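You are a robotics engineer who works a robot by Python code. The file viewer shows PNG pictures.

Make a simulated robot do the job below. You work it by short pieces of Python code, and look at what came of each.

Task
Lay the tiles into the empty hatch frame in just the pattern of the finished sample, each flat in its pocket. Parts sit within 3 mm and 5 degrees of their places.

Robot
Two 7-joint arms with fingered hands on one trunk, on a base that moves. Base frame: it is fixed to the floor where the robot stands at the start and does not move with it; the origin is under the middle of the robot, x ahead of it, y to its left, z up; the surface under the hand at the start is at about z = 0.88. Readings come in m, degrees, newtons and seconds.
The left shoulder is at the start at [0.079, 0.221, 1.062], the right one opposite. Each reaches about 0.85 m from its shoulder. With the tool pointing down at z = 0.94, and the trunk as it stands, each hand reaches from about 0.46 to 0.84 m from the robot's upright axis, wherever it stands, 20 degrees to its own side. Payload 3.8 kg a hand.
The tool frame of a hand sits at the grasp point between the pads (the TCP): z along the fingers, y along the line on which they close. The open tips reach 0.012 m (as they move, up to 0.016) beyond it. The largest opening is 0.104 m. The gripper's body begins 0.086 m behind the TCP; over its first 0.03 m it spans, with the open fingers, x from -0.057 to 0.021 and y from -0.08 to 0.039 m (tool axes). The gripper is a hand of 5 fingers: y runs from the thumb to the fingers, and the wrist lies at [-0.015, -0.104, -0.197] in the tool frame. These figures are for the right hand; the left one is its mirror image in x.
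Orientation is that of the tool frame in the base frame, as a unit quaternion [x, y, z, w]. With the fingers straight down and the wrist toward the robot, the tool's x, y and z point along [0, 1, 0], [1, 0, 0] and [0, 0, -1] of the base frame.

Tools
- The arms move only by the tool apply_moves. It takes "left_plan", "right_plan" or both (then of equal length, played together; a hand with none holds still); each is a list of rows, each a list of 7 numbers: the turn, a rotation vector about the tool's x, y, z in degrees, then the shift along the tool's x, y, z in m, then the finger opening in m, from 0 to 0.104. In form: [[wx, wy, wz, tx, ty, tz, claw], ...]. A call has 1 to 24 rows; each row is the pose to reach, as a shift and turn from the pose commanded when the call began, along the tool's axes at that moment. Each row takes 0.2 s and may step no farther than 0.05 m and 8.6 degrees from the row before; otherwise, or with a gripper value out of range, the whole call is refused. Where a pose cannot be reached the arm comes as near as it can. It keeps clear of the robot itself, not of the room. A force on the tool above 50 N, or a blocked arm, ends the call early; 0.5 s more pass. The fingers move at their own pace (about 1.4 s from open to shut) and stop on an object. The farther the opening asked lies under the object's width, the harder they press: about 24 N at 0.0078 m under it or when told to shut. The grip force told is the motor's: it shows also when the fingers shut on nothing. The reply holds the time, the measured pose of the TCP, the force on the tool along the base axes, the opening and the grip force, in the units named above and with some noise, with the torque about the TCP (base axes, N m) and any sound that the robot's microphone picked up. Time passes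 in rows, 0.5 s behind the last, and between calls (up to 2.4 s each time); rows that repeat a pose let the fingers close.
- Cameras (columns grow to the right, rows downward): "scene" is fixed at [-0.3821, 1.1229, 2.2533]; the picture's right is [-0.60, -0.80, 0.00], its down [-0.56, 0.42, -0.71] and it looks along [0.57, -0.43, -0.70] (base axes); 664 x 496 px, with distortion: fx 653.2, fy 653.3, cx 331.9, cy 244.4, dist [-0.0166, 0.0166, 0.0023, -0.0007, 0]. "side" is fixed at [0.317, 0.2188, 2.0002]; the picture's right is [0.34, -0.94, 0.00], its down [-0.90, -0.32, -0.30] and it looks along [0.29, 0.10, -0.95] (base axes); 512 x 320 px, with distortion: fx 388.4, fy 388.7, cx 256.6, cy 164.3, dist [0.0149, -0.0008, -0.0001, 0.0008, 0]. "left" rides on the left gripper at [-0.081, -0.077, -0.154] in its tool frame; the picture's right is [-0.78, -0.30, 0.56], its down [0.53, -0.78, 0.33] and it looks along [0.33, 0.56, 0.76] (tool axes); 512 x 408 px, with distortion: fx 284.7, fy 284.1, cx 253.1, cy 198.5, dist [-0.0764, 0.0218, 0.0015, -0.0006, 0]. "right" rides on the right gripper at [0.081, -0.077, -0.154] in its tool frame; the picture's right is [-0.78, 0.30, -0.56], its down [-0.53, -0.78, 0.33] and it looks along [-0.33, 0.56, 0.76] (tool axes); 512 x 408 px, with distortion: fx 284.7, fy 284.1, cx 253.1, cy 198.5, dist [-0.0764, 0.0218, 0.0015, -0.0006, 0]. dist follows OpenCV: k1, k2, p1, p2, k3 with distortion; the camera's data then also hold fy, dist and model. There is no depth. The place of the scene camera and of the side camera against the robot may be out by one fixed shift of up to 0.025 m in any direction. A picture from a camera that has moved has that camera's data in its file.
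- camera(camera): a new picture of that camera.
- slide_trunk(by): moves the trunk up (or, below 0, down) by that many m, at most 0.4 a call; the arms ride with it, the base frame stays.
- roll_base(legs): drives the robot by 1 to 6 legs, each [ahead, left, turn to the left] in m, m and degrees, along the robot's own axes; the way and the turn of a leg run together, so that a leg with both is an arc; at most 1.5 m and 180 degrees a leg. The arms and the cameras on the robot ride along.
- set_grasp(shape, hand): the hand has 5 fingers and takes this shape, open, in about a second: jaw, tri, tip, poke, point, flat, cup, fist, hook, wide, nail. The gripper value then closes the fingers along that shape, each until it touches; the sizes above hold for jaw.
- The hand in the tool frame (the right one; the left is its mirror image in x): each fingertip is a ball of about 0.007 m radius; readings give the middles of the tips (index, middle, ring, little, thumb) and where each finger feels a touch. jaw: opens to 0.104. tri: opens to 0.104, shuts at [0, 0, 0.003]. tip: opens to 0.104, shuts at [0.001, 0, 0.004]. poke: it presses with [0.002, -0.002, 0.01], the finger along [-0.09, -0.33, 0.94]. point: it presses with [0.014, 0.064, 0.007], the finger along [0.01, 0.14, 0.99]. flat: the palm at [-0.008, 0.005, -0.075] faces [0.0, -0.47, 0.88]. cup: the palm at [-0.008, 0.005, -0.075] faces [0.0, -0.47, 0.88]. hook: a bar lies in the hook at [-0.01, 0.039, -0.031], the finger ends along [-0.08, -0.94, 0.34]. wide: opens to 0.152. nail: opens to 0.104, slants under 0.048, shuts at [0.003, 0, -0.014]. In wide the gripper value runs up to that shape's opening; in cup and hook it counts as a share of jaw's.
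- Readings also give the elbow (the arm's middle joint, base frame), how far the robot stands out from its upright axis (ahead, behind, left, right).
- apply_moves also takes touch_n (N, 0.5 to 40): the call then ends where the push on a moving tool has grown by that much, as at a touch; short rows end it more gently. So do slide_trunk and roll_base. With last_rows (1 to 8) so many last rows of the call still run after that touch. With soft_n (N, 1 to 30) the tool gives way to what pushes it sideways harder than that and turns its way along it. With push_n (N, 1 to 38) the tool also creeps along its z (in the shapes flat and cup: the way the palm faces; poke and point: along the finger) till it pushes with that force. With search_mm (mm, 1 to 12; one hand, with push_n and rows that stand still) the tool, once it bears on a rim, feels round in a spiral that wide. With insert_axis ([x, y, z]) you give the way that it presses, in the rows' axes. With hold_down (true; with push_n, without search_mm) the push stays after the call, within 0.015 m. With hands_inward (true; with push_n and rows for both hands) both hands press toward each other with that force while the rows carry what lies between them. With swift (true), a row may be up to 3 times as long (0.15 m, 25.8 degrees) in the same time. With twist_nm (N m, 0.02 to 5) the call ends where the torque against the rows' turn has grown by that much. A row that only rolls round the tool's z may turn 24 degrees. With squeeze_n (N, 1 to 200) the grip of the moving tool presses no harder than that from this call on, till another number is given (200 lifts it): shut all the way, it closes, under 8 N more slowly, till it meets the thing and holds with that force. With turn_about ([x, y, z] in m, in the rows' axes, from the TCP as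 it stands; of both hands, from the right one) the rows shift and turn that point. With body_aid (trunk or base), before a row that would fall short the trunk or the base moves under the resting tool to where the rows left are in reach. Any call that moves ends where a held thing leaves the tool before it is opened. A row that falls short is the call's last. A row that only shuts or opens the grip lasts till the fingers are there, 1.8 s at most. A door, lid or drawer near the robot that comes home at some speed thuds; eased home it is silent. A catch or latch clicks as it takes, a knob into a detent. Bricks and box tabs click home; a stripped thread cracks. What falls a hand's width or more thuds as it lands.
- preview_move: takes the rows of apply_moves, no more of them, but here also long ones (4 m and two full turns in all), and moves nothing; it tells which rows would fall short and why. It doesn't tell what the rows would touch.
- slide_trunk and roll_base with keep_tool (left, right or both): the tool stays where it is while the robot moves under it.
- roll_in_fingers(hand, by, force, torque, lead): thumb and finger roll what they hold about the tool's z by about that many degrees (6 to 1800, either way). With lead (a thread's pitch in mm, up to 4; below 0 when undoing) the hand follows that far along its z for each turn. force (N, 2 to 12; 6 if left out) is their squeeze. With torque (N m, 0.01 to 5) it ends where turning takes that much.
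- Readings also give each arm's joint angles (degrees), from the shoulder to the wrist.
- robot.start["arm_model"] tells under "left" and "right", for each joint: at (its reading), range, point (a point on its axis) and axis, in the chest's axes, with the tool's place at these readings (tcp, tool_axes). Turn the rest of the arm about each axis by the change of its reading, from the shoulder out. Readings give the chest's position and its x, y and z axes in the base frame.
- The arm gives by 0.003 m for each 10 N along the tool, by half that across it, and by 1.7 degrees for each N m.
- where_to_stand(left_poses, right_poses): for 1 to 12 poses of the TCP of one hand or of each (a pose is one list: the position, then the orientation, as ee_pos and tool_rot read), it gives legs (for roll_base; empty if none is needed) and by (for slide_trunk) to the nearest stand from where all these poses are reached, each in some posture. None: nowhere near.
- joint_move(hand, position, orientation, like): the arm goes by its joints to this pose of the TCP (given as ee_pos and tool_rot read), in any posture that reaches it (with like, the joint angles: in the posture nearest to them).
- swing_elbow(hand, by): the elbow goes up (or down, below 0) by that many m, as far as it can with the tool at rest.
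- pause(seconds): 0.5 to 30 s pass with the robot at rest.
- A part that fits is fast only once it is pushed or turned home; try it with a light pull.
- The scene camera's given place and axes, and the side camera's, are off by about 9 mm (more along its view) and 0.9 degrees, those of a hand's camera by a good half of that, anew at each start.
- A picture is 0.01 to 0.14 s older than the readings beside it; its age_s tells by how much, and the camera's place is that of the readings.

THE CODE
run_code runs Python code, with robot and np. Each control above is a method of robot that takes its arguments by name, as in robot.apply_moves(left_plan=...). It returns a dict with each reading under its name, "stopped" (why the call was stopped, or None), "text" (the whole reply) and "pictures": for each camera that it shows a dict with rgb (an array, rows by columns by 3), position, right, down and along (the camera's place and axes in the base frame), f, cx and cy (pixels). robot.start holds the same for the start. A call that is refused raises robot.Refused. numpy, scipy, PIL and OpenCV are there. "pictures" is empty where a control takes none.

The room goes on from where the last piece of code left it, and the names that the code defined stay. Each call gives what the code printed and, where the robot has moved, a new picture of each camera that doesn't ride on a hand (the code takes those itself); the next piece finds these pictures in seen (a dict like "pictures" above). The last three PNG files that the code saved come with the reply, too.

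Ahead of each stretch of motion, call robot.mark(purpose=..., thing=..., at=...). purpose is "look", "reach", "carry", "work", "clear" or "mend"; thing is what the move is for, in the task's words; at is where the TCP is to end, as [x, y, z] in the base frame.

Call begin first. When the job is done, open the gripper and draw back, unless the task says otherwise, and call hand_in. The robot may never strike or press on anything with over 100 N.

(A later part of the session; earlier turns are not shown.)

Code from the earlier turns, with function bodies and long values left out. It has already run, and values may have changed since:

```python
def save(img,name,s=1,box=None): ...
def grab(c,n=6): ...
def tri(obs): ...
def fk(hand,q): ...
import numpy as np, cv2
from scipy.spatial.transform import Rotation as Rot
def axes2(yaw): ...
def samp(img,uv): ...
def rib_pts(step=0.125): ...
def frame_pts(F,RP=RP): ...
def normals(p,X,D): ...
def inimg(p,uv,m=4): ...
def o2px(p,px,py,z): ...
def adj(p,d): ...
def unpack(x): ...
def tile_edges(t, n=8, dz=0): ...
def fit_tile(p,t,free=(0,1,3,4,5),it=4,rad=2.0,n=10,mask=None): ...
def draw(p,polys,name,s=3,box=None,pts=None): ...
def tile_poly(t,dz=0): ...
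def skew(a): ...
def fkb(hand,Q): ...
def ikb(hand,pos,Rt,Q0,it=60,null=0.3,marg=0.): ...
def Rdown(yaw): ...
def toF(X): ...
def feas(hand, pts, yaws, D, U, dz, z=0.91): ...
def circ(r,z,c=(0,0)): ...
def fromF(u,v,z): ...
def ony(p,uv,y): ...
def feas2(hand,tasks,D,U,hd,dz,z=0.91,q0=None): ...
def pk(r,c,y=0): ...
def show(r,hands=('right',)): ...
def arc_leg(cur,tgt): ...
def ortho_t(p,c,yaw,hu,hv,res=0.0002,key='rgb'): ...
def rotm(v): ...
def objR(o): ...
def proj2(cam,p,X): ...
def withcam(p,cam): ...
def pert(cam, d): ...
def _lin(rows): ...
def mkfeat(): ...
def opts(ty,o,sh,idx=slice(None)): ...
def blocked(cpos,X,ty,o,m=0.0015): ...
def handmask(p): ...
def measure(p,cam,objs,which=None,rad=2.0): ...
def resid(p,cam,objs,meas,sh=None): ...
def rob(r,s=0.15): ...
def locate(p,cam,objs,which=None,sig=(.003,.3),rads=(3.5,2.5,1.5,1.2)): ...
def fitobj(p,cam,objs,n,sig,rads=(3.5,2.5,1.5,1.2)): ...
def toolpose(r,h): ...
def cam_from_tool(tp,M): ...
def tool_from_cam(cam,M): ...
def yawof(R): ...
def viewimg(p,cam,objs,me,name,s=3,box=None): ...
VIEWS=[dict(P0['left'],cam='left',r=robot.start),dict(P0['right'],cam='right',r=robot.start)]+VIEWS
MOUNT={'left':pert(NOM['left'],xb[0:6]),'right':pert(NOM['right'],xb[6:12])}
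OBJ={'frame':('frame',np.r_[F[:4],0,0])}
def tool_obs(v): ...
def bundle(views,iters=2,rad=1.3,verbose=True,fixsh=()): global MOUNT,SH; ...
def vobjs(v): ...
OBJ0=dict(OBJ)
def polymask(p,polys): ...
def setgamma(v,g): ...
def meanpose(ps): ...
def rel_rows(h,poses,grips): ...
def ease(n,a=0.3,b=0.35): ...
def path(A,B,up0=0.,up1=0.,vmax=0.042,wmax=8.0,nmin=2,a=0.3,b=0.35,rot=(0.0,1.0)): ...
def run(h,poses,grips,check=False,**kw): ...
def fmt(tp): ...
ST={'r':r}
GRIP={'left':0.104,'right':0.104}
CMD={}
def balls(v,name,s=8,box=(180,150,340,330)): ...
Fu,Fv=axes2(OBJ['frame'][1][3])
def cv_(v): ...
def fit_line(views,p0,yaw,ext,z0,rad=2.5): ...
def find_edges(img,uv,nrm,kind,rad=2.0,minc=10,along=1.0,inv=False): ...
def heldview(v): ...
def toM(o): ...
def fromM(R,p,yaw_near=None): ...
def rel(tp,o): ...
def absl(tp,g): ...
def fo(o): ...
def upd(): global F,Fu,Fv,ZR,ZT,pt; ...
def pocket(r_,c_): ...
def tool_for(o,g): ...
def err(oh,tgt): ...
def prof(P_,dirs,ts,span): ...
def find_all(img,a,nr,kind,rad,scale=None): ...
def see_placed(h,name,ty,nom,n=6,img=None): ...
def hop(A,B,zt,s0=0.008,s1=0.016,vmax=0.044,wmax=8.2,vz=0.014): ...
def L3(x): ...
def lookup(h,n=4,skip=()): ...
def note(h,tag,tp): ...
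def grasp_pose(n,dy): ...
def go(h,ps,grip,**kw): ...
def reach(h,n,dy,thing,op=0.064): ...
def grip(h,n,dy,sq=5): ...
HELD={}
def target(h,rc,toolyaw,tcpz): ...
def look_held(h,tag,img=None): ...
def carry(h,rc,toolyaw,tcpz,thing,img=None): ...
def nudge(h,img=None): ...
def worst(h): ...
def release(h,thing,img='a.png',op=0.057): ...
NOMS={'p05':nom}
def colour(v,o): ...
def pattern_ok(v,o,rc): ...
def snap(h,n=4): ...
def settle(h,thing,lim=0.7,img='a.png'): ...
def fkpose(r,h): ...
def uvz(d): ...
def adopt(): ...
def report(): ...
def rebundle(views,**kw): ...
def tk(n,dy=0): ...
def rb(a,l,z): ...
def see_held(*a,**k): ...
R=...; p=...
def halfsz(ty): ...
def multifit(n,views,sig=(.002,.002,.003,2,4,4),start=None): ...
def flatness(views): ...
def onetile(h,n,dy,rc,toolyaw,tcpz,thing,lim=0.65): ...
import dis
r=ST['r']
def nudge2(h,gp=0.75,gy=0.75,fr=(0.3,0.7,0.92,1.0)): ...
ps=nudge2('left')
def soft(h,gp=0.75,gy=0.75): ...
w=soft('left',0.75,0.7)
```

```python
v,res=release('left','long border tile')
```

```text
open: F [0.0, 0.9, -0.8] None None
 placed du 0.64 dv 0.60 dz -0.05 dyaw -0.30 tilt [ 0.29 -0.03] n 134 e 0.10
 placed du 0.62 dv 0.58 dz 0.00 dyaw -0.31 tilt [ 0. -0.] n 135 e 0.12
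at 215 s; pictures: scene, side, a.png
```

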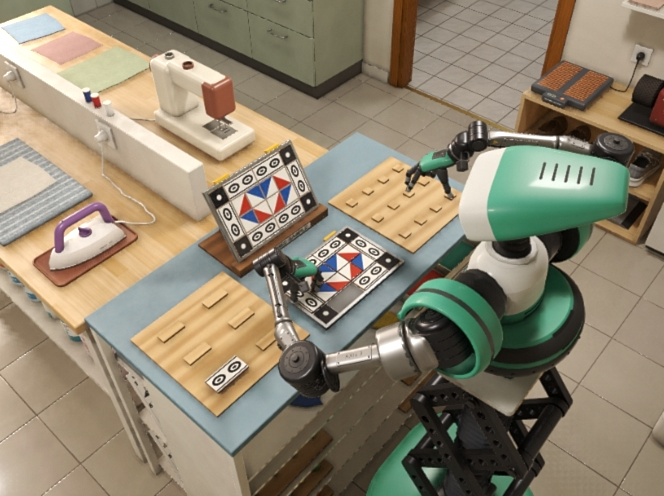

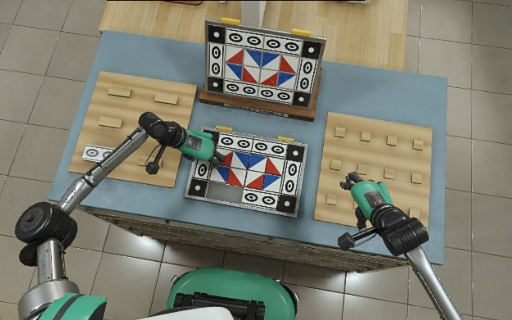

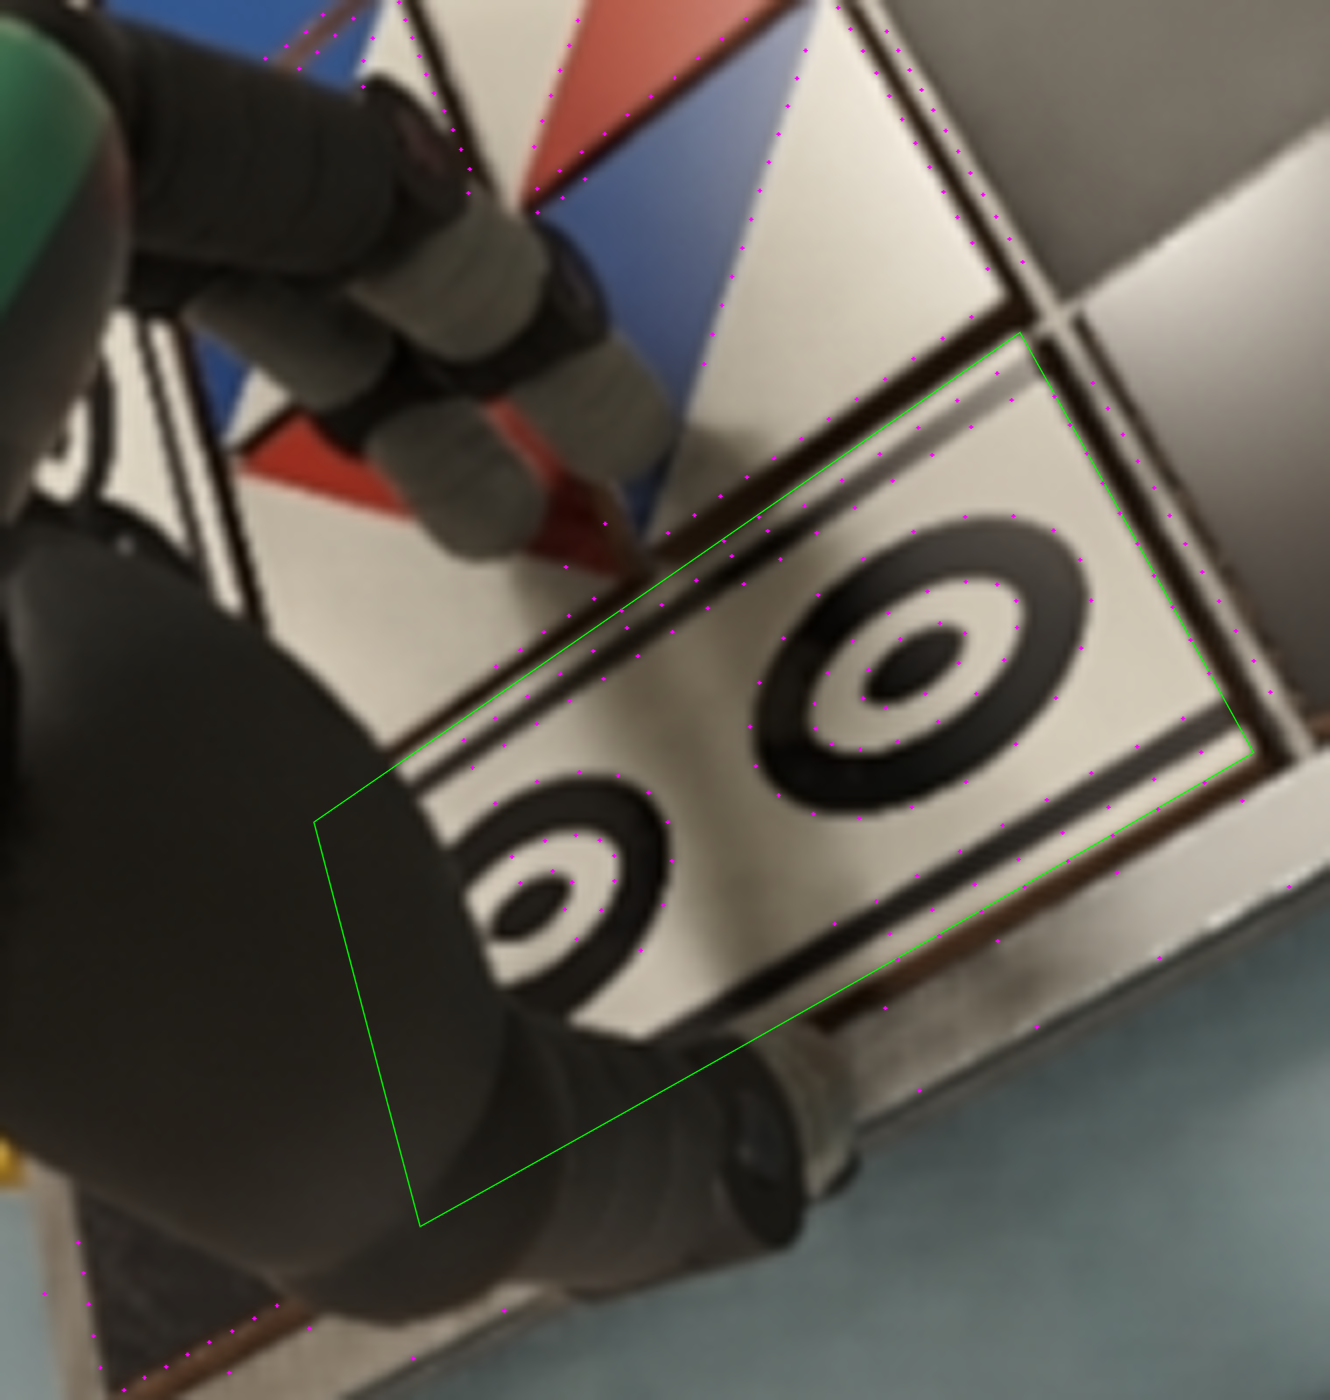

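```python
th='long border tile'
v=reach('left','F2',0,th)
v=grip('left','F2',0,sq=6)
v=carry('left',(3,1.5),0,0.0183,th,img='b.png')
w=soft('left',0.92,0.85)
H=HELD['left']
if w>0.7 or abs(H['oh'][2]-H['tgt'][2])>0.0016: w=soft('left',0.75,0.75)
if w<0.75: v,res=release('left',th)
```

```text
at F2: track err u 0.52 v -2.77 z 1.34 yaw 0.10 tilt [-0.    0.16]  F [0.5, 0.0, -0.1] q [40.5, 82.2, -57.0, 103.0, 61.1, -39.2, 29.8]
  seen [('F2', 124)] e 0.09 rows 17
 grip: track err u -0.33 v 2.11 z -0.62 yaw 0.10 tilt [0.11 0.2 ]  F [1.2, 0.7, -0.3] q [40.6, 81.5, -56.9, 102.2, 61.0, -39.2, 29.4]
  w 0.0435 gf 6.0 [[-0.0082, 0.0214, 0.0039], [0.0083, 0.0221, 0.0043], None, None, [-0.0001, -0.026, 0.0035]] 
  tile moved du -0.26 dv -0.52 dz -0.03 dyaw 0.29 tilt [-0.04  0.01] in tool [ 0.   -4.14 -0.57] n 69 e 0.37
 seen [('frame', 39), ('p05', 5), ('p3_5', 14), ('p2_4', 52), ('p1_1', 22), ('p1_2', 51), ('p1_4', 52), ('p1_3', 51), ('p2_3', 40), ('p2_2', 25), ('p3_0', 13), ('p3_3.5', 185), ('p1.5_5', 153), ('p0_3.5', 88), ('p0_1.5', 85)] e 0.13 sd [0.12 0.1  0.08 0.03 0.03 0.02] held n 77 e 0.21 in tool [-0.36 -4.36 -0.64] [-0.85  0.24 -0.07]
 over pocket (15 rows): track err u 0.31 v -0.96 z 0.34 yaw -0.13 tilt [ 0.09 -0.08]  F [-0.5, 0.4, -2.0] q [49.2, 33.7, -71.0, 118.9, 19.9, -87.9, 70.6]
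  -> du 0.66 dv -1.19 dz 4.41 dyaw -0.06 tilt [0.95 0.31]  tcp over rib 22.63
  full correction mm [ 1.06  0.85 -4.41] deg [-0.47  0.88  0.06]
 seen [('frame', 40), ('p3_5', 13), ('p2_4', 52), ('p1_1', 17), ('p1_2', 50), ('p1_4', 52), ('p1_3', 51), ('p2_3', 40), ('p2_2', 26), ('p3_0', 12), ('p3_3.5', 184), ('p1.5_5', 140), ('p0_3.5', 87), ('p0_1.5', 85)] e 0.13 sd [0.11 0.09 0.07 0.02 0.03 0.02] held n 74 e 0.28 in tool [-0.27 -4.31 -0.54] [-0.82  0.36  0.12]
 nudged: track err u -0.08 v 0.23 z -0.80 yaw -0.07 tilt [-0.19 -0.16]  F [0.0, 0.4, -0.3] q [48.8, 33.8, -70.9, 118.2, 20.1, -86.9, 70.4]
  -> du -0.12 dv 0.18 dz -0.56 dyaw -0.27 tilt [0.57 0.05]  tcp over rib 17.74
  worst corner 0.50
 open: F [0.1, -0.4, 0.3] None None
 placed du 0.41 dv 0.83 dz 2.08 dyaw 1.46 tilt [ 4.73 -0.13] n 127 e 0.08
 placed du -0.16 dv 1.30 dz 0.00 dyaw 1.07 tilt [-0.  0.] n 102 e 0.52
at 227 s; pictures: scene, side, b.png, a.png
```

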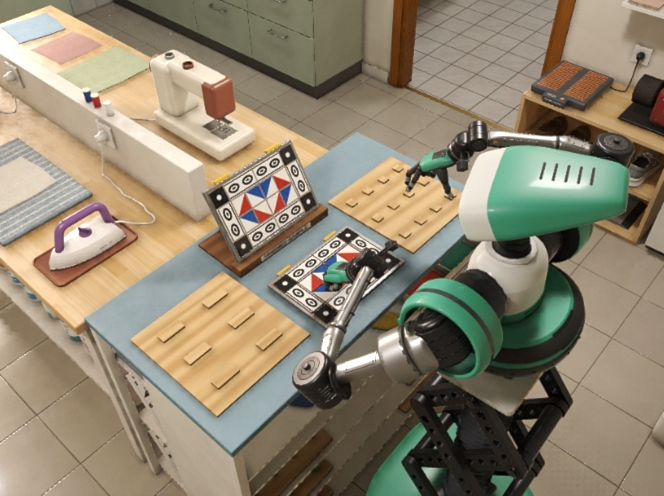

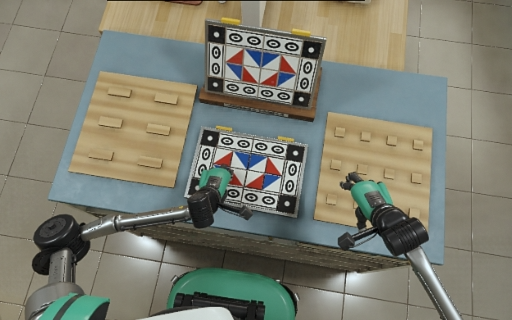

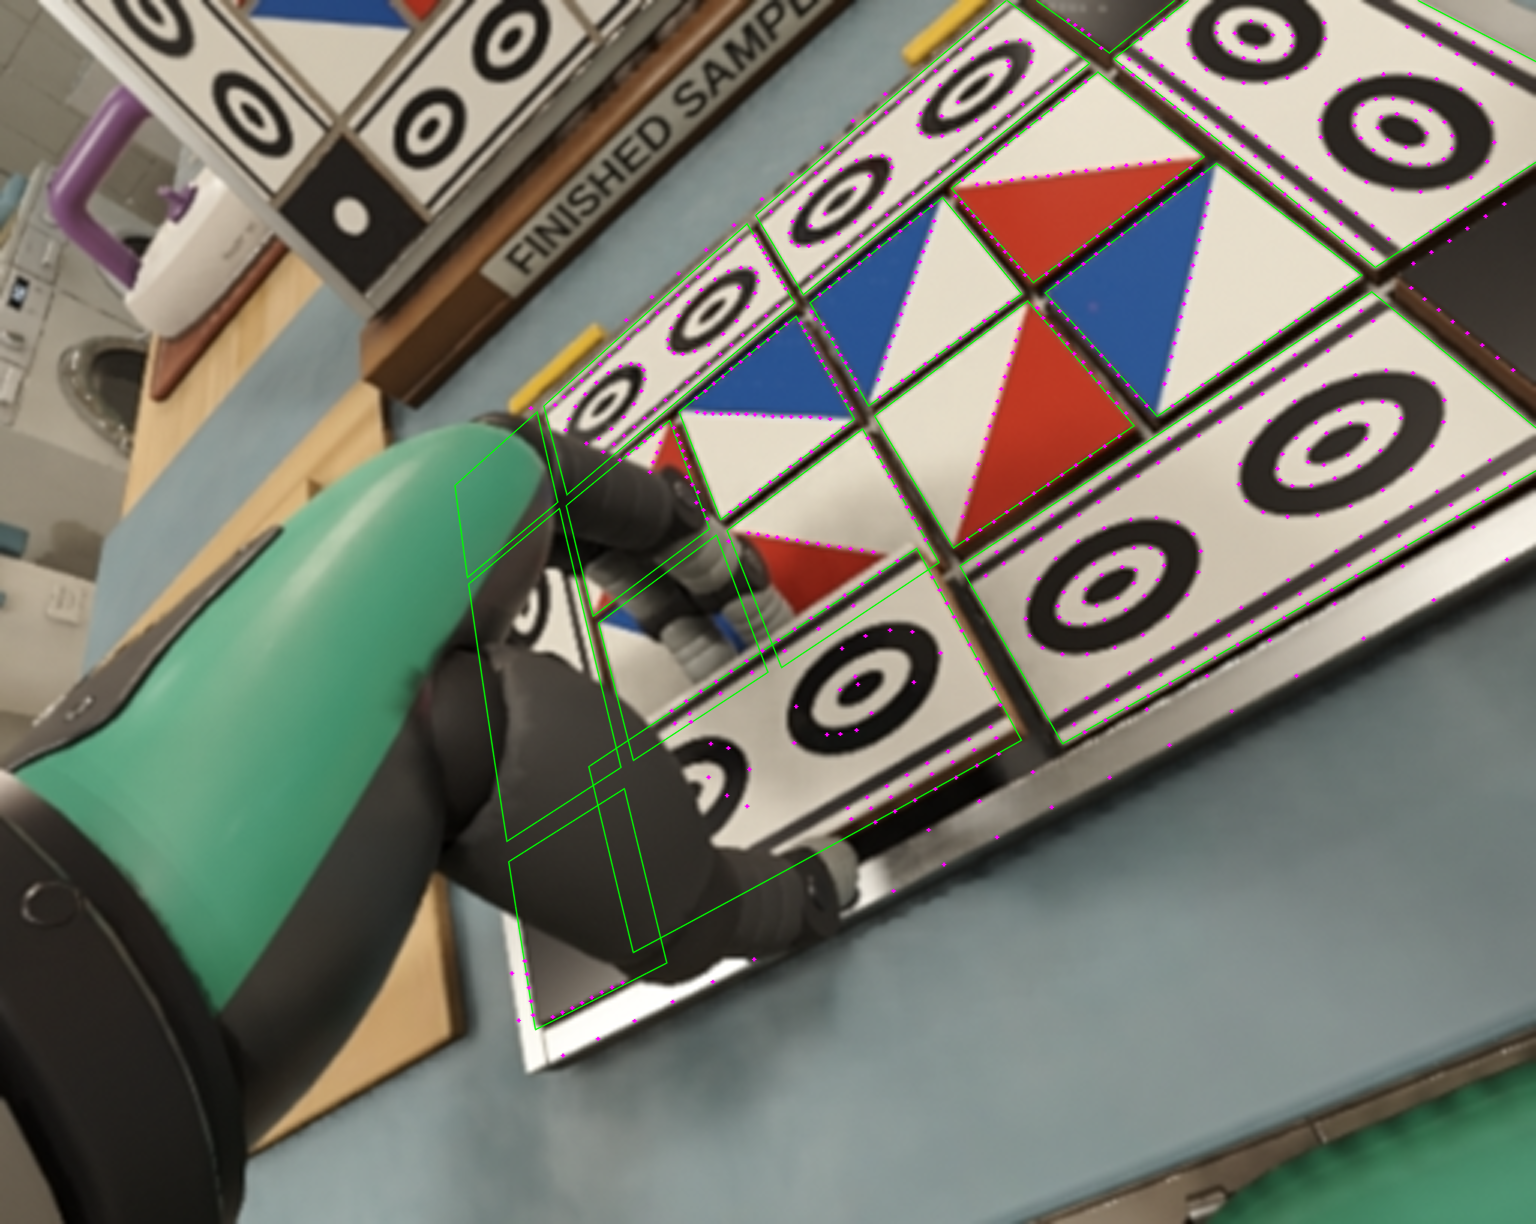

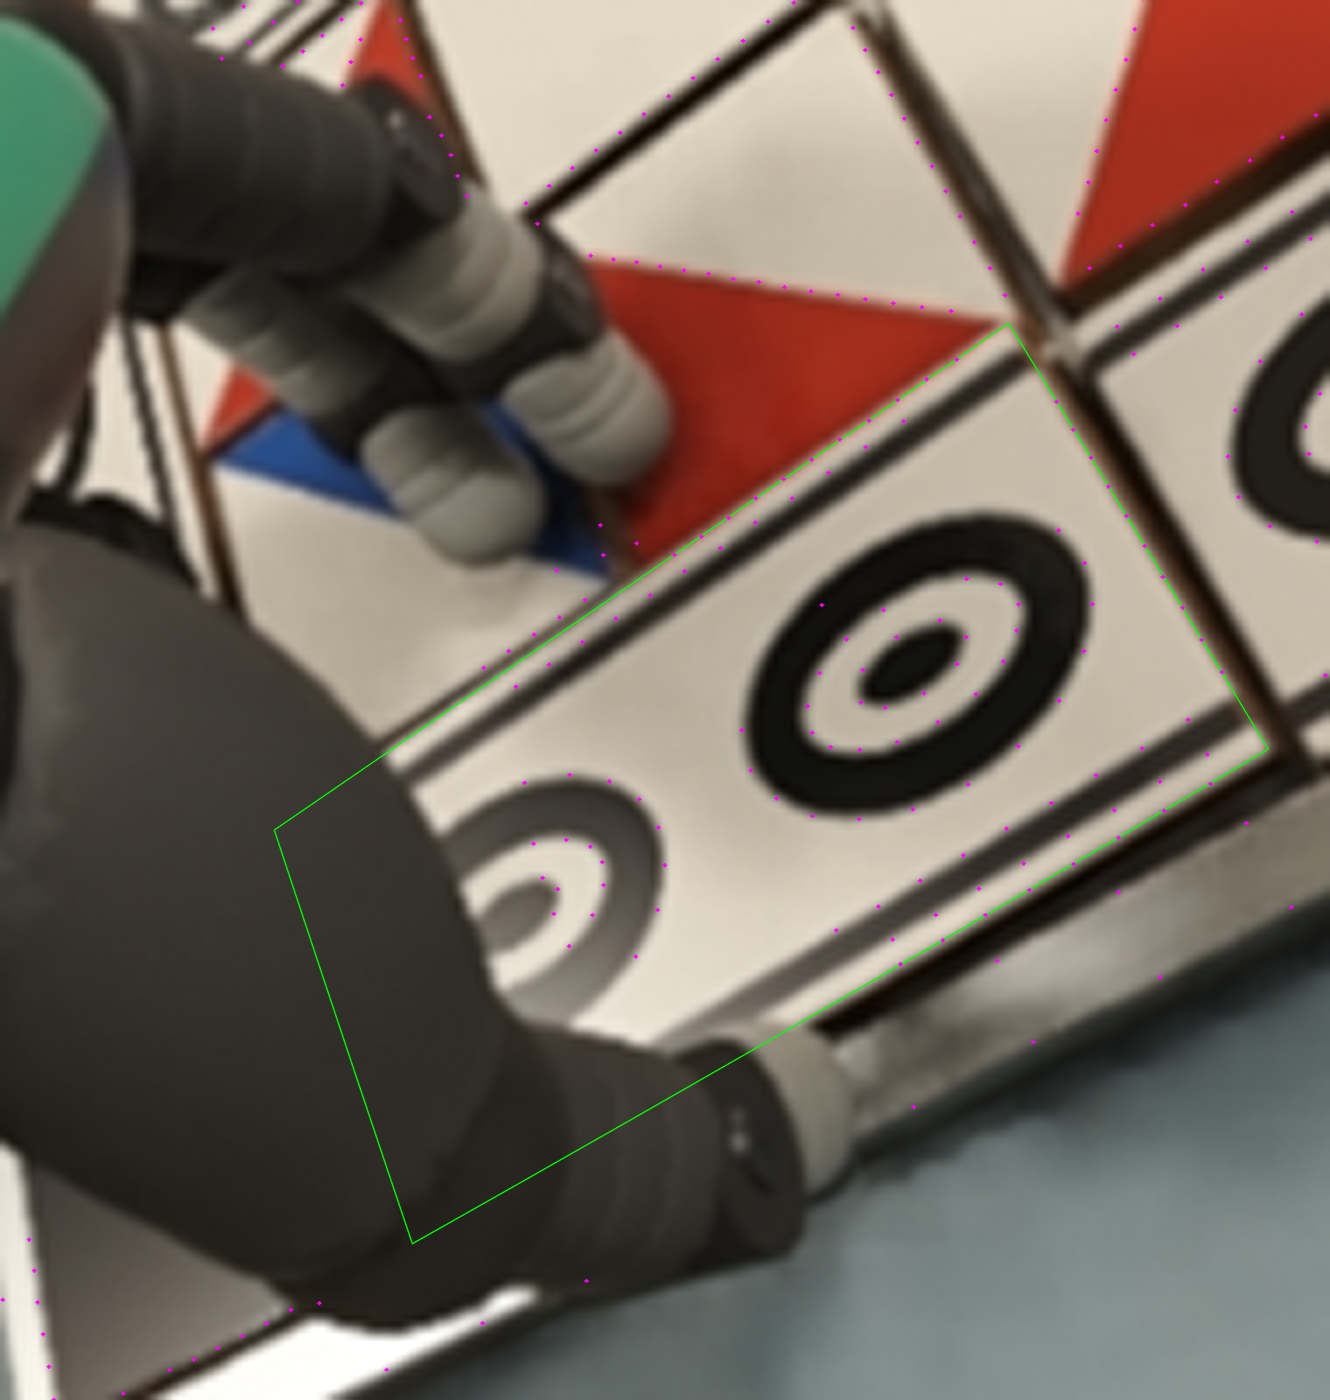

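```python
r=ST['r']; print(r['left_fingertips'], r['left_grip_width'], r['left_touch'])
R,p=CMD['left']; pc=pocket(3,1.5); print(pc, toF(p), toF(pc), (p[2]-ZR)*1e3)
for i in (0,1,4):
    q=p+R@np.array(r['left_fingertips'][i]); d=q-np.array([pc[0],pc[1],ZR])
    print(i,'du %.1f dv %.1f z %.1f'%(d[:2]@Fu[:2]*1e3,d[:2]@Fv[:2]*1e3,d[2]*1e3))
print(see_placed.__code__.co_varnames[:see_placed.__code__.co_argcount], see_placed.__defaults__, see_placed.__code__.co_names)
print(OBJ['p3_1.5'], HELD['left'])
import dis; dis.dis(release)
```

```text
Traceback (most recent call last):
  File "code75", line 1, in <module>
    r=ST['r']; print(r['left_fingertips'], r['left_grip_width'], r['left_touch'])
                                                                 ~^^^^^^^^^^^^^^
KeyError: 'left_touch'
at 227 s; pictures: none, as the robot has not moved
```

```python
r=ST['r']; print(r['left_fingertips'], r['left_grip_width'])
R,p=CMD['left']; pc=pocket(3,1.5); print(pc, toF(p), (p[2]-ZR)*1e3)
for i in (0,1,4):
    q=p+R@np.array(r['left_fingertips'][i]); d=q-np.array([pc[0],pc[1],ZR])
    print(i,'du %.1f dv %.1f z %.1f'%(d[:2]@Fu[:2]*1e3,d[:2]@Fv[:2]*1e3,d[2]*1e3))
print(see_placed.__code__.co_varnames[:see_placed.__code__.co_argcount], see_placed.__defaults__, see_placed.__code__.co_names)
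print(OBJ['p3_1.5'], HELD['left'])
import dis; dis.dis(release)
```

```text
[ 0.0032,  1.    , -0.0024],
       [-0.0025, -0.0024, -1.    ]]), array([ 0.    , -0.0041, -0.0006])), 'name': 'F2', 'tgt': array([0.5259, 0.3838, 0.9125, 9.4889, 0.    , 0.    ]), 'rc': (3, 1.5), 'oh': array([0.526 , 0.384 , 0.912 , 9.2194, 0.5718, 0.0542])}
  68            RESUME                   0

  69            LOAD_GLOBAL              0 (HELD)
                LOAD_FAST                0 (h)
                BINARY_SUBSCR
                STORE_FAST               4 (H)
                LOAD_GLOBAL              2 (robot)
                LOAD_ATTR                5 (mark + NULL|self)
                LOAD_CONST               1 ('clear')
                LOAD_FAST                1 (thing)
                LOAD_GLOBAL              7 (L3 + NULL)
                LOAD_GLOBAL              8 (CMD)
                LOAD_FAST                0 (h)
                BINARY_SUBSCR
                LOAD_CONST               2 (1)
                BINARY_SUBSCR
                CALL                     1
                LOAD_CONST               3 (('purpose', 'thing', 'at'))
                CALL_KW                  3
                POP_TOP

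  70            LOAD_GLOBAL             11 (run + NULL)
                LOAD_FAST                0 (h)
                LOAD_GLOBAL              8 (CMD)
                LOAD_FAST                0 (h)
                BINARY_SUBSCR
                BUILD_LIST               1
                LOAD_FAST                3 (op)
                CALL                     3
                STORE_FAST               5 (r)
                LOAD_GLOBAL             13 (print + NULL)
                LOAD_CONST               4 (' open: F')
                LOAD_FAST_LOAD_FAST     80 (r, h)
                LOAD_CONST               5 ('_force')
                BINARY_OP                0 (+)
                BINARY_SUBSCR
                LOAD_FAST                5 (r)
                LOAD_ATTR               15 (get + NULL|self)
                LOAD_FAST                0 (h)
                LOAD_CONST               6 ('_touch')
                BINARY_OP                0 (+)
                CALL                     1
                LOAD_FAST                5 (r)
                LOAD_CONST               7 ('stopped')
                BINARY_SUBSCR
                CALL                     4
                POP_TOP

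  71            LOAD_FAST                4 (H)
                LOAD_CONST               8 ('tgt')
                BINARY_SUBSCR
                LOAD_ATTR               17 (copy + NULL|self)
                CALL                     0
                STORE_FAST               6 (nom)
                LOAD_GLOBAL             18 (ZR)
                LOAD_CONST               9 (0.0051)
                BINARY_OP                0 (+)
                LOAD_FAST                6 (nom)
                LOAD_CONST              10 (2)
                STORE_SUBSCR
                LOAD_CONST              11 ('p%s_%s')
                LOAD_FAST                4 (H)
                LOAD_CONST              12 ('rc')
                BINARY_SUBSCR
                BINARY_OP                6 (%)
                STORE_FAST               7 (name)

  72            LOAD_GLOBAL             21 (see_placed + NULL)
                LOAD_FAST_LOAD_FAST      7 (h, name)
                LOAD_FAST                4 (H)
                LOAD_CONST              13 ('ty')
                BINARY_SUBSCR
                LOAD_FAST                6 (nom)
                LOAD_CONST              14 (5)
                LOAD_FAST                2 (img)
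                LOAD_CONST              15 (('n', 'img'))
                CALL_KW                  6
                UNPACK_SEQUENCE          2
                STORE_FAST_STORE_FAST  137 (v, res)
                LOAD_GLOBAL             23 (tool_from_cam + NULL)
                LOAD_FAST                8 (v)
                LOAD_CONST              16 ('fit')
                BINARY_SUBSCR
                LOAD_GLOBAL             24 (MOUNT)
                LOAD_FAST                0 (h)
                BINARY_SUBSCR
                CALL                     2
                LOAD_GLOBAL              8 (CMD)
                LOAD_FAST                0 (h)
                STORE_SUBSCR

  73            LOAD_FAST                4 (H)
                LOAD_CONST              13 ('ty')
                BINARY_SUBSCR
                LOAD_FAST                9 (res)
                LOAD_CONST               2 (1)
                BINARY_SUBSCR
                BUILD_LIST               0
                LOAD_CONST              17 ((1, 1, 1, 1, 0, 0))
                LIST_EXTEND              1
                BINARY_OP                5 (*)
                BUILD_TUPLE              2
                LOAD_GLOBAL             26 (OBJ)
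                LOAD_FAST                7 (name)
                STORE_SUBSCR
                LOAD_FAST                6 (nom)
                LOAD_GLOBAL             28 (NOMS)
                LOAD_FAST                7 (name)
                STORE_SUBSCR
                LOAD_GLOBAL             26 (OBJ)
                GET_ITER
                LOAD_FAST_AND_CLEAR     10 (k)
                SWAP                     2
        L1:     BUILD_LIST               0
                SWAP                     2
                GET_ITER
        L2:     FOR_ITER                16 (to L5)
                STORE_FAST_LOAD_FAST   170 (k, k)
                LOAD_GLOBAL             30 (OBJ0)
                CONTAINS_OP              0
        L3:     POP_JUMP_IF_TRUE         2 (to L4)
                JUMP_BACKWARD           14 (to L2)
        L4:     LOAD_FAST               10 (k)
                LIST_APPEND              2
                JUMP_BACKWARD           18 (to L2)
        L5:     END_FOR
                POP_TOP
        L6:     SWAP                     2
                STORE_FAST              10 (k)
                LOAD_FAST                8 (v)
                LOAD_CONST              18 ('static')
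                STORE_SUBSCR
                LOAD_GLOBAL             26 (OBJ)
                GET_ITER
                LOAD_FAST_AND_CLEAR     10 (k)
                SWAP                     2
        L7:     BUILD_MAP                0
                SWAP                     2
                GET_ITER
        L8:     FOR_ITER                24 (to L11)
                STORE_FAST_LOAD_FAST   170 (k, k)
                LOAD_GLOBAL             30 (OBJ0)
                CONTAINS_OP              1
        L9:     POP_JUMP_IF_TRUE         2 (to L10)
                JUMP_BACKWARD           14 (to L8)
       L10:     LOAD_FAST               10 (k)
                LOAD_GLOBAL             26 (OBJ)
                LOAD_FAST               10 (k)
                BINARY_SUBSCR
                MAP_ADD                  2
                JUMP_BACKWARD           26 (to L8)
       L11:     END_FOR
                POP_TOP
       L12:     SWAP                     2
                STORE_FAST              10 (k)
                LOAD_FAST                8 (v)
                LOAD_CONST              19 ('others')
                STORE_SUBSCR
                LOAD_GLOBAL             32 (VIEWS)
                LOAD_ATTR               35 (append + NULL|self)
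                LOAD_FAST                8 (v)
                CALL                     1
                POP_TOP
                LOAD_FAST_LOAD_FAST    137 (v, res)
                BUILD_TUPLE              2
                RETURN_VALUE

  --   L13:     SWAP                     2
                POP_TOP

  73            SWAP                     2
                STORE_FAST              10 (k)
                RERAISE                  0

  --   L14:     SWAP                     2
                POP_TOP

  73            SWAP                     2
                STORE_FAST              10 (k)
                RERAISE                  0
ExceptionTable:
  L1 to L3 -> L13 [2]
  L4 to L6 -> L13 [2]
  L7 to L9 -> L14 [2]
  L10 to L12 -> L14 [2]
at 227 s; pictures: none, as the robot has not moved
```

```python
r=ST['r']; print(r['left_fingertips'], r['left_grip_width'])
R,p=CMD['left']; pc=pocket(3,1.5); print(pc, toF(p), (p[2]-ZR)*1e3)
for i in (0,1,4):
    q=p+R@np.array(r['left_fingertips'][i]); d=q-np.array([pc[0],pc[1],ZR])
    print(i,'du %.1f dv %.1f z %.1f'%(d[:2]@Fu[:2]*1e3,d[:2]@Fv[:2]*1e3,d[2]*1e3))
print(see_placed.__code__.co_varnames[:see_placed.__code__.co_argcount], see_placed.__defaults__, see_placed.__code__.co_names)
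print(res, len(VIEWS))
```

```text
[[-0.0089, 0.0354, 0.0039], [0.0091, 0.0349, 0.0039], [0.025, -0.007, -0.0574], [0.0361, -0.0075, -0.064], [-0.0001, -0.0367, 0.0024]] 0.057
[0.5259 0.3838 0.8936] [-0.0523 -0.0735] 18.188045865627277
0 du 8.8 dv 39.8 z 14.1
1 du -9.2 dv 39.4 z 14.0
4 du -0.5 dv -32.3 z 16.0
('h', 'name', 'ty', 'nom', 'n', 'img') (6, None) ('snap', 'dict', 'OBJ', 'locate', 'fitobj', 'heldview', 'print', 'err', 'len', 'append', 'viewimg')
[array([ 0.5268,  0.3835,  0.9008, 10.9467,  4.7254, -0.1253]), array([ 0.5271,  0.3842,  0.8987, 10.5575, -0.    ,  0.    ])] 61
at 227 s; pictures: none, as the robot has not moved
```

```python
robot.mark(purpose='mend',thing='long border tile',at=L3(CMD['left'][1]))
r=run('left',[CMD['left']],0.031)
print(r['left_force'], r.get('left_touch'), r['left_fingertips'], r['left_grip_width'], r['left_grip_force'], r['stopped'])
print([l for l in r['text'].split('\n') if 'sound' in l or 'hear' in l])
nom=NOMS['p3_1.5'].copy(); OBJ.pop('p3_1.5'); VIEWS.pop()
v,res=see_placed('left','p3_1.5','l',nom,n=5,img='a.png')
```

```text
[0.3, -0.1, 0.1] None [[-0.0082, 0.022, 0.0044], [0.0096, 0.0221, 0.003], [0.0253, -0.007, -0.0562], [0.0361, -0.0075, -0.064], [-0.0001, -0.0221, 0.004]] 0.0299 0.1 None
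[]
 placed du 0.48 dv -0.68 dz -0.05 dyaw 0.29 tilt [0.14 0.14] n 125 e 0.07
 placed du 0.51 dv -0.70 dz 0.00 dyaw 0.22 tilt [0. 0.] n 126 e 0.07
at 228 s; pictures: scene, side, a.png
```

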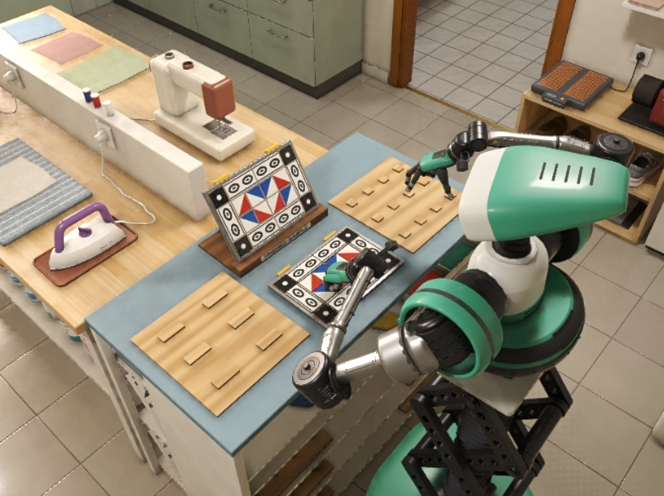

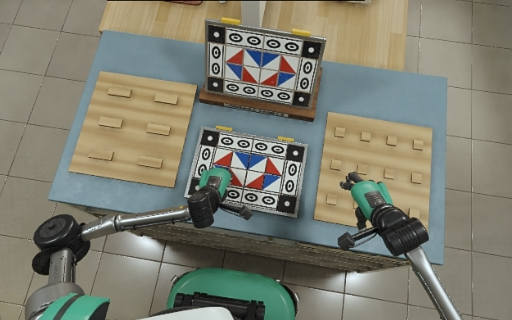

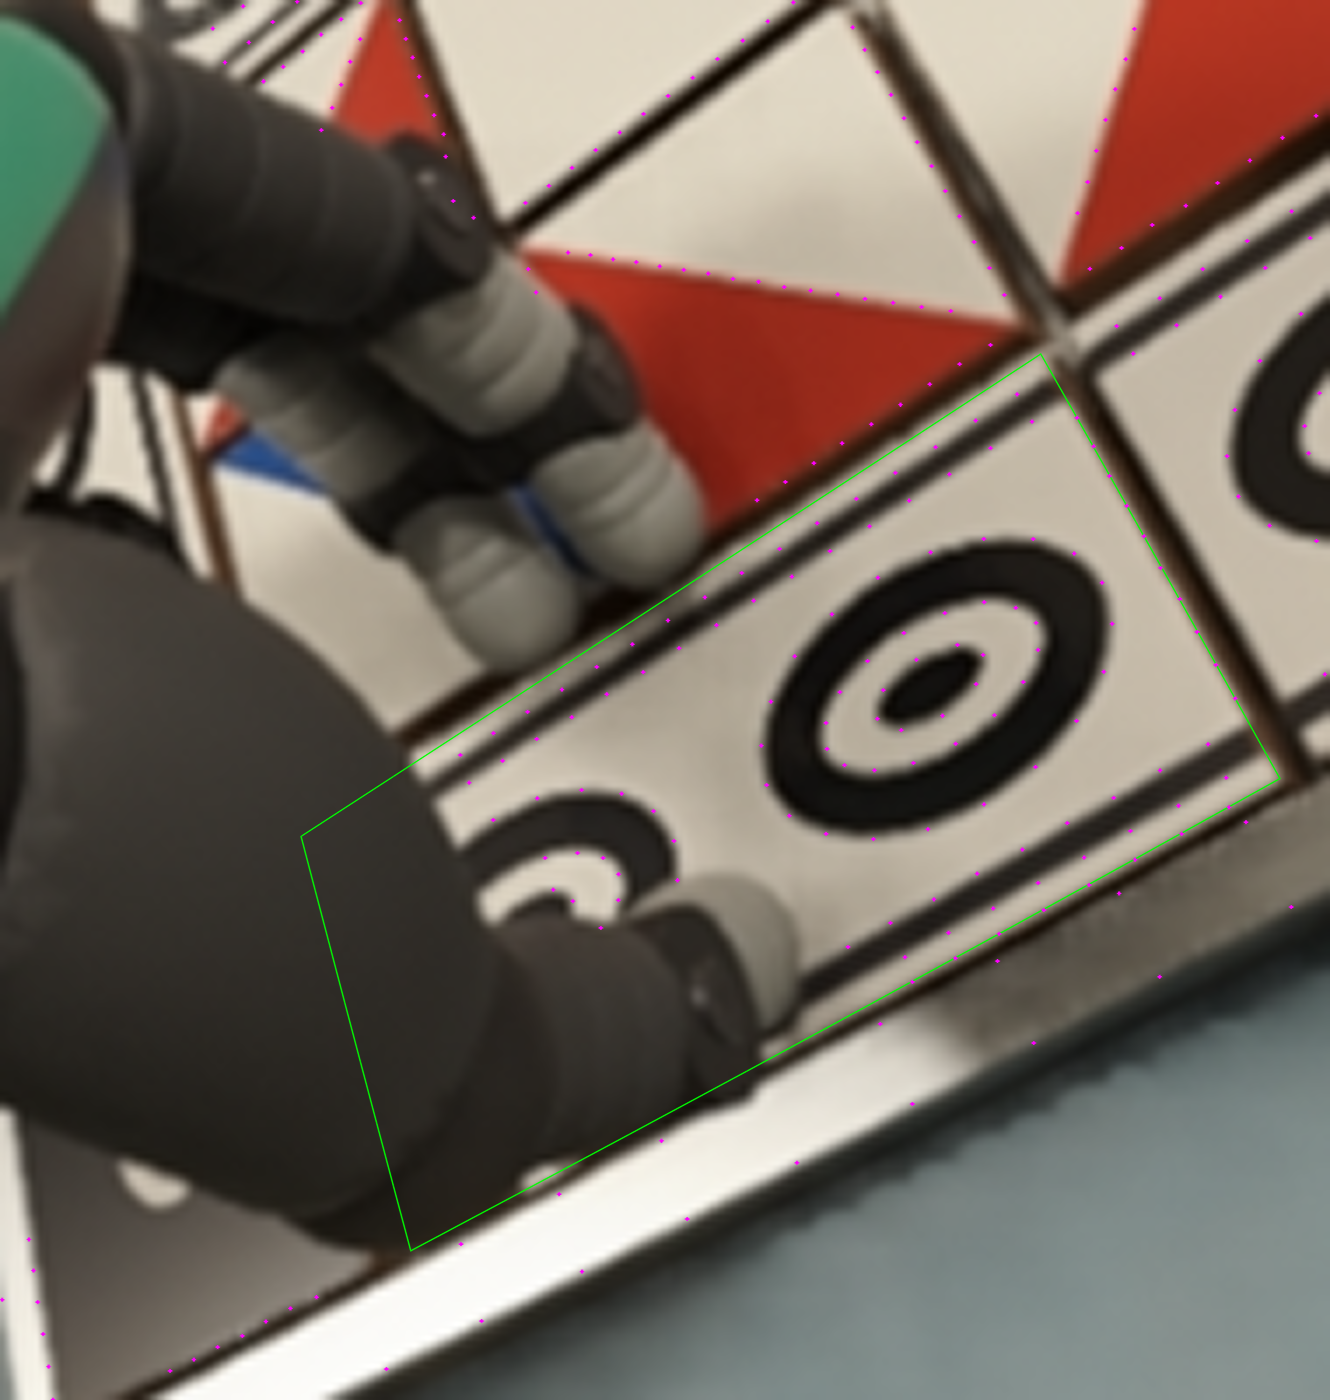

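```python
CMD['left']=tool_from_cam(v['fit'],MOUNT['left']); OBJ['p3_1.5']=('l',res[1]*np.array([1,1,1,1,0,0]))
v['static']=[k for k in OBJ if k in OBJ0]; v['others']={k:OBJ[k] for k in OBJ if k not in OBJ0}; VIEWS.append(v)
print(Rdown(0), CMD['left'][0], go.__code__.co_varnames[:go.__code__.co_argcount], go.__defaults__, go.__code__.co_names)
def campx(R,p,P):
    c=p+R@np.array([-0.081,-0.077,-0.154]); A=R@np.array([[-0.78,-0.30,0.56],[0.53,-0.78,0.33],[0.33,0.56,0.76]]).T
    q=(P-c)@A; return np.c_[253+284.7*q[:,0]/q[:,2],198.5+284.1*q[:,1]/q[:,2]]
C=np.array([fromF(a*0.16,b*0.108,ZR) for a,b in ((-1,1),(1,1),(1,-1),(-1,-1))])
for u,vv,z,yw in ((-0.22,-0.09,1.03,0),(-0.22,-0.09,1.03,-25),(-0.2,-0.09,1.03,-40),(-0.25,-0.09,1.05,-35)):
    R=Rot.from_euler('z',yw,degrees=True).as_matrix()@CMD['left'][0]
    print(u,vv,z,yw,np.round(campx(R,np.array(fromF(u,vv,z)),C)).tolist())
```

```text
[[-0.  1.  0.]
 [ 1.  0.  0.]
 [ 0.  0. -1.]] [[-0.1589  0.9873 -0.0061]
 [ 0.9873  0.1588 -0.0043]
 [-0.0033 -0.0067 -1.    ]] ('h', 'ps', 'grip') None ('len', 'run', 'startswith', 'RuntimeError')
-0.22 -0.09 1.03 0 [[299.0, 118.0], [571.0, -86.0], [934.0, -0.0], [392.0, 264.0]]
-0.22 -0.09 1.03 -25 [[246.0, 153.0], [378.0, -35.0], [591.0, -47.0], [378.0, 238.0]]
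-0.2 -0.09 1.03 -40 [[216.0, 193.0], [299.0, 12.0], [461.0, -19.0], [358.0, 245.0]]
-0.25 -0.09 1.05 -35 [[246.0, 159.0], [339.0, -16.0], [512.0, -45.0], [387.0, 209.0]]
at 228 s; pictures: none, as the robot has not moved
```

```python
for u,vv,z,yw in ((-0.12,-0.07,1.07,-30),(-0.1,-0.03,1.07,-30),(-0.14,-0.03,1.08,-45),(-0.16,-0.05,1.08,-50),(-0.1,-0.08,1.08,-30),(-0.08,-0.05,1.08,0)):
    R=Rot.from_euler('z',yw,degrees=True).as_matrix()@CMD['left'][0]
    print(u,vv,z,yw,np.round(campx(R,np.array(fromF(u,vv,z)),C)).tolist())
```

```text
-0.12 -0.07 1.07 -30 [[227.0, 233.0], [336.0, 55.0], [511.0, 72.0], [351.0, 333.0]]
-0.1 -0.03 1.07 -30 [[236.0, 258.0], [352.0, 69.0], [552.0, 95.0], [377.0, 381.0]]
-0.14 -0.03 1.08 -45 [[246.0, 260.0], [313.0, 71.0], [480.0, 52.0], [414.0, 328.0]]
-0.16 -0.05 1.08 -50 [[238.0, 252.0], [289.0, 72.0], [436.0, 42.0], [398.0, 295.0]]
-0.1 -0.08 1.08 -30 [[221.0, 242.0], [326.0, 70.0], [489.0, 93.0], [336.0, 342.0]]
-0.08 -0.05 1.08 0 [[248.0, 208.0], [456.0, 67.0], [654.0, 214.0], [305.0, 359.0]]
at 228 s; pictures: none, as the robot has not moved
```

```python
Rend=Rot.from_euler('z',-45,degrees=True).as_matrix()@CMD['left'][0]; pend=np.array(fromF(-0.17,-0.05,1.08))
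ps=path(CMD['left'],(Rend,pend),up0=0.06,up1=0.0)
for R,p in ps: print(np.round(toF(p),3), round(p[2],3))
gr=[0.031]+[0.104]*(len(ps)-1)
assert ps[0][1][2]-CMD['left'][1][2]>0.004
robot.mark(purpose='clear',thing='hatch frame',at=L3(pend))
r=run('left',ps,gr)
print(r['text'])
```

```text
[-0.052 -0.074] 0.916
[-0.054 -0.073] 0.93
[-0.064 -0.071] 0.958
[-0.086 -0.067] 0.99
[-0.112 -0.062] 1.02
[-0.138 -0.056] 1.049
[-0.162 -0.052] 1.072
[-0.169 -0.05 ] 1.079
[-0.17 -0.05] 1.08
[-0.17 -0.05] 1.08
t: 230.4
left_ee_pos: [0.5334, 0.5035, 1.0804]
left_tool_rot: [0.889, 0.457, -0.003, -0.003]
left_force: [1.0, 0.5, 0.4]
left_wrist_torque: [0.0, -0.02, 0.0]
left_grip_width: 0.0979
left_grip_force: 0.1
left_shape: tri
left_fingertips: [[-0.0091, 0.0582, 0.0034], [0.0092, 0.0591, 0.0032], [0.025, -0.0065, -0.0557], [0.0354, -0.0079, -0.0624], [-0.0001, -0.0599, 0.0009]]
left_joint angles: [61.9, 58.8, -49.0, 117.7, 79.7, -72.6, 4.0]
left_elbow: [0.1992, 0.7528, 1.177]
right_ee_pos: [0.5679, 0.0534, 1.069]
right_tool_rot: [0.469, 0.883, -0.001, 0.0]
right_force: [0.2, -0.6, -0.4]
right_wrist_torque: [-0.01, 0.02, 0.04]
right_grip_width: 0.0989
right_grip_force: 0.0
right_shape: tri
right_fingertips: [[0.0083, 0.0572, 0.0023], [-0.0075, 0.06, 0.004], [-0.0242, -0.007, -0.0547], [-0.0365, -0.0078, -0.0614], [0.0006, -0.06, 0.0017]]
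right_joint angles: [97.0, 98.0, -89.8, 132.3, -96.4, 57.6, -165.2]
right_elbow: [0.2431, -0.2329, 1.2468]
left joints allow a turn about the tool's z of: [170.0, -180.0]
trunk travel left (down, up): [-0.32, 0.137]
robot x, y, heading: [0.1231, 0.2659, 12.1]
stands out: [0.518, 0.384, 0.537, 0.58]
chest position: [0.1058, 0.262, 1.2477]
chest axes: [[0.976, 0.2117, -0.0512], [-0.212, 0.9773, -0.0001], [0.05, 0.0109, 0.9987]]
at 230 s; pictures: scene, side
```

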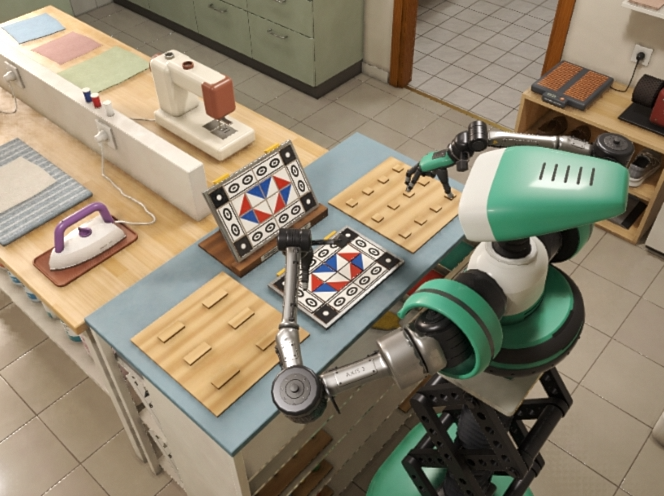

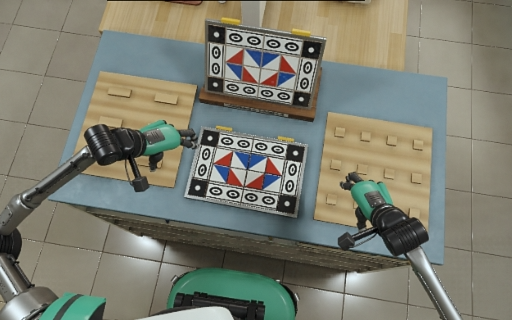

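```python
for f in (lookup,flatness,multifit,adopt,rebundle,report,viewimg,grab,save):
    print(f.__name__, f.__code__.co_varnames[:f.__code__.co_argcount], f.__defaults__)
print(list(OBJ), list(OBJ0))
vl=lookup('left',6); vr=lookup('right',6)
print(type(vl), list(vl) if isinstance(vl,dict) else len(vl))
```

```text
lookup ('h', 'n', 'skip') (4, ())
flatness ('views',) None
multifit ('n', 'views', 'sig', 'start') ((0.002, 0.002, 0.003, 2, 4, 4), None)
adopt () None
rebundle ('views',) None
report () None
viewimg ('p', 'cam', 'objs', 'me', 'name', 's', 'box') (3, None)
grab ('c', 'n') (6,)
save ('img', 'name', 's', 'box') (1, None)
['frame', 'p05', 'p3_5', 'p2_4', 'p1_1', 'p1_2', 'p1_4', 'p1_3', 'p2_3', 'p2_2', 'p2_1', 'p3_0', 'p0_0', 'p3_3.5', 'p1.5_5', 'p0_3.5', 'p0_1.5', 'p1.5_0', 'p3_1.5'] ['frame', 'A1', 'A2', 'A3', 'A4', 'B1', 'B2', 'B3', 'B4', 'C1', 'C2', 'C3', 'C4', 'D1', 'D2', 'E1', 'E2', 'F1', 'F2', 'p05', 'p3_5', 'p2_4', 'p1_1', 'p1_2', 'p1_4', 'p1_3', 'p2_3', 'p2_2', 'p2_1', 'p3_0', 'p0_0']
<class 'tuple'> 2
at 230 s; pictures: none, as the robot has not moved
```

```python
print([type(x) for x in vl], list(vl[0]) if isinstance(vl[0],dict) else None)
adopt()
Vl,Vr=vl[0],vr[0]
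for V in (Vl,Vr):
    V['static']=list(OBJ); V['others']={}
try:
    flatness([Vl,Vr])
except Exception as e:
    import traceback; traceback.print_exc()
pl=robot.camera(camera='left')['pictures']['left']['rgb']; prr=robot.camera(camera='right')['pictures']['right']['rgb']
save(pl,'a.png',3); save(prr,'b.png',3)
sd=np.mean([robot.camera(camera='side')['pictures']['side']['rgb'].astype(float) for _ in range(6)],0).astype(np.uint8)
save(sd,'c.png',6,(175,5,340,230))
```

```text
[<class 'dict'>, <class 'tuple'>] ['position', 'right', 'down', 'along', 'f', 'cx', 'cy', 'fy', 'dist', 'model', 'age_s', 'rgb', 'rgbf', 'cam', 'r', 'raw', 'cmd', 'guess', 'hm', 'fit', 'me', 'e', 'static', 'others']
p05     du 1.24 dv -0.45 dz 4.77 dyaw 0.93 tilt [-0.72  1.07] views 2 sd z 0.15 tilt 0.47
p3_5    du 0.62 dv 0.58 dz 4.92 dyaw 0.08 tilt [ 0.74 -0.12] views 2 sd z 0.10 tilt 0.46
p2_4    du 0.41 dv 0.05 dz 5.27 dyaw 1.16 tilt [ 0.66 -0.08] views 2 sd z 0.11 tilt 0.38
p1_1    du -0.46 dv -0.58 dz 5.20 dyaw -0.06 tilt [0.49 1.37] views 2 sd z 0.23 tilt 0.64
p1_2    du -0.80 dv -0.43 dz 5.01 dyaw 0.02 tilt [ 0.34 -0.16] views 2 sd z 0.13 tilt 0.38
p1_4    du -0.25 dv 0.03 dz 5.34 dyaw -0.13 tilt [ 0.45 -0.16] views 2 sd z 0.15 tilt 0.44
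p1_3    du 0.51 dv 0.01 dz 5.17 dyaw -0.58 tilt [-0.36 -0.24] views 2 sd z 0.12 tilt 0.30
p2_3    du 0.43 dv 0.82 dz 4.89 dyaw 0.48 tilt [-0.21  0.88] views 2 sd z 0.14 tilt 0.48
p2_2    du 0.07 dv -0.73 dz 5.09 dyaw 0.24 tilt [-0.07 -0.18] views 2 sd z 0.11 tilt 0.39
p2_1    du 0.64 dv 0.14 dz 5.16 dyaw -0.14 tilt [ 0.89 -0.21] views 2 sd z 0.15 tilt 0.50
p3_0    du -1.67 dv -3.27 dz 13.19 dyaw -0.33 tilt [-0.37 -1.7 ] views 1 sd z 1.69 tilt 1.79
p0_0    du 1.38 dv 0.69 dz 3.00 dyaw 0.97 tilt [0.18 1.83] views 1 sd z 1.83 tilt 1.31
p3_3.5  du -0.14 dv 0.04 dz 5.06 dyaw 0.39 tilt [ 0.35 -0.04] views 2 sd z 0.10 tilt 0.35
p1.5_5  du -0.27 dv 0.03 dz 5.14 dyaw -0.51 tilt [-0.16 -0.05] views 2 sd z 0.07 tilt 0.24
p0_3.5  du -0.05 dv 0.79 dz 5.08 dyaw 0.05 tilt [-0.64  0.05] views 2 sd z 0.13 tilt 0.22
p0_1.5  du 0.59 dv -0.36 dz 5.03 dyaw 0.58 tilt [-0.62 -0.18] views 2 sd z 0.16 tilt 0.27
p1.5_0  du 0.74 dv 0.79 dz 4.61 dyaw -0.32 tilt [0.41 0.06] views 1 sd z 1.06 tilt 1.23
p3_1.5  du 0.47 dv -0.78 dz 5.04 dyaw 0.29 tilt [ 0.2  -0.02] views 2 sd z 0.18 tilt 0.42
at 230 s; pictures: a.png, b.png, c.png
```

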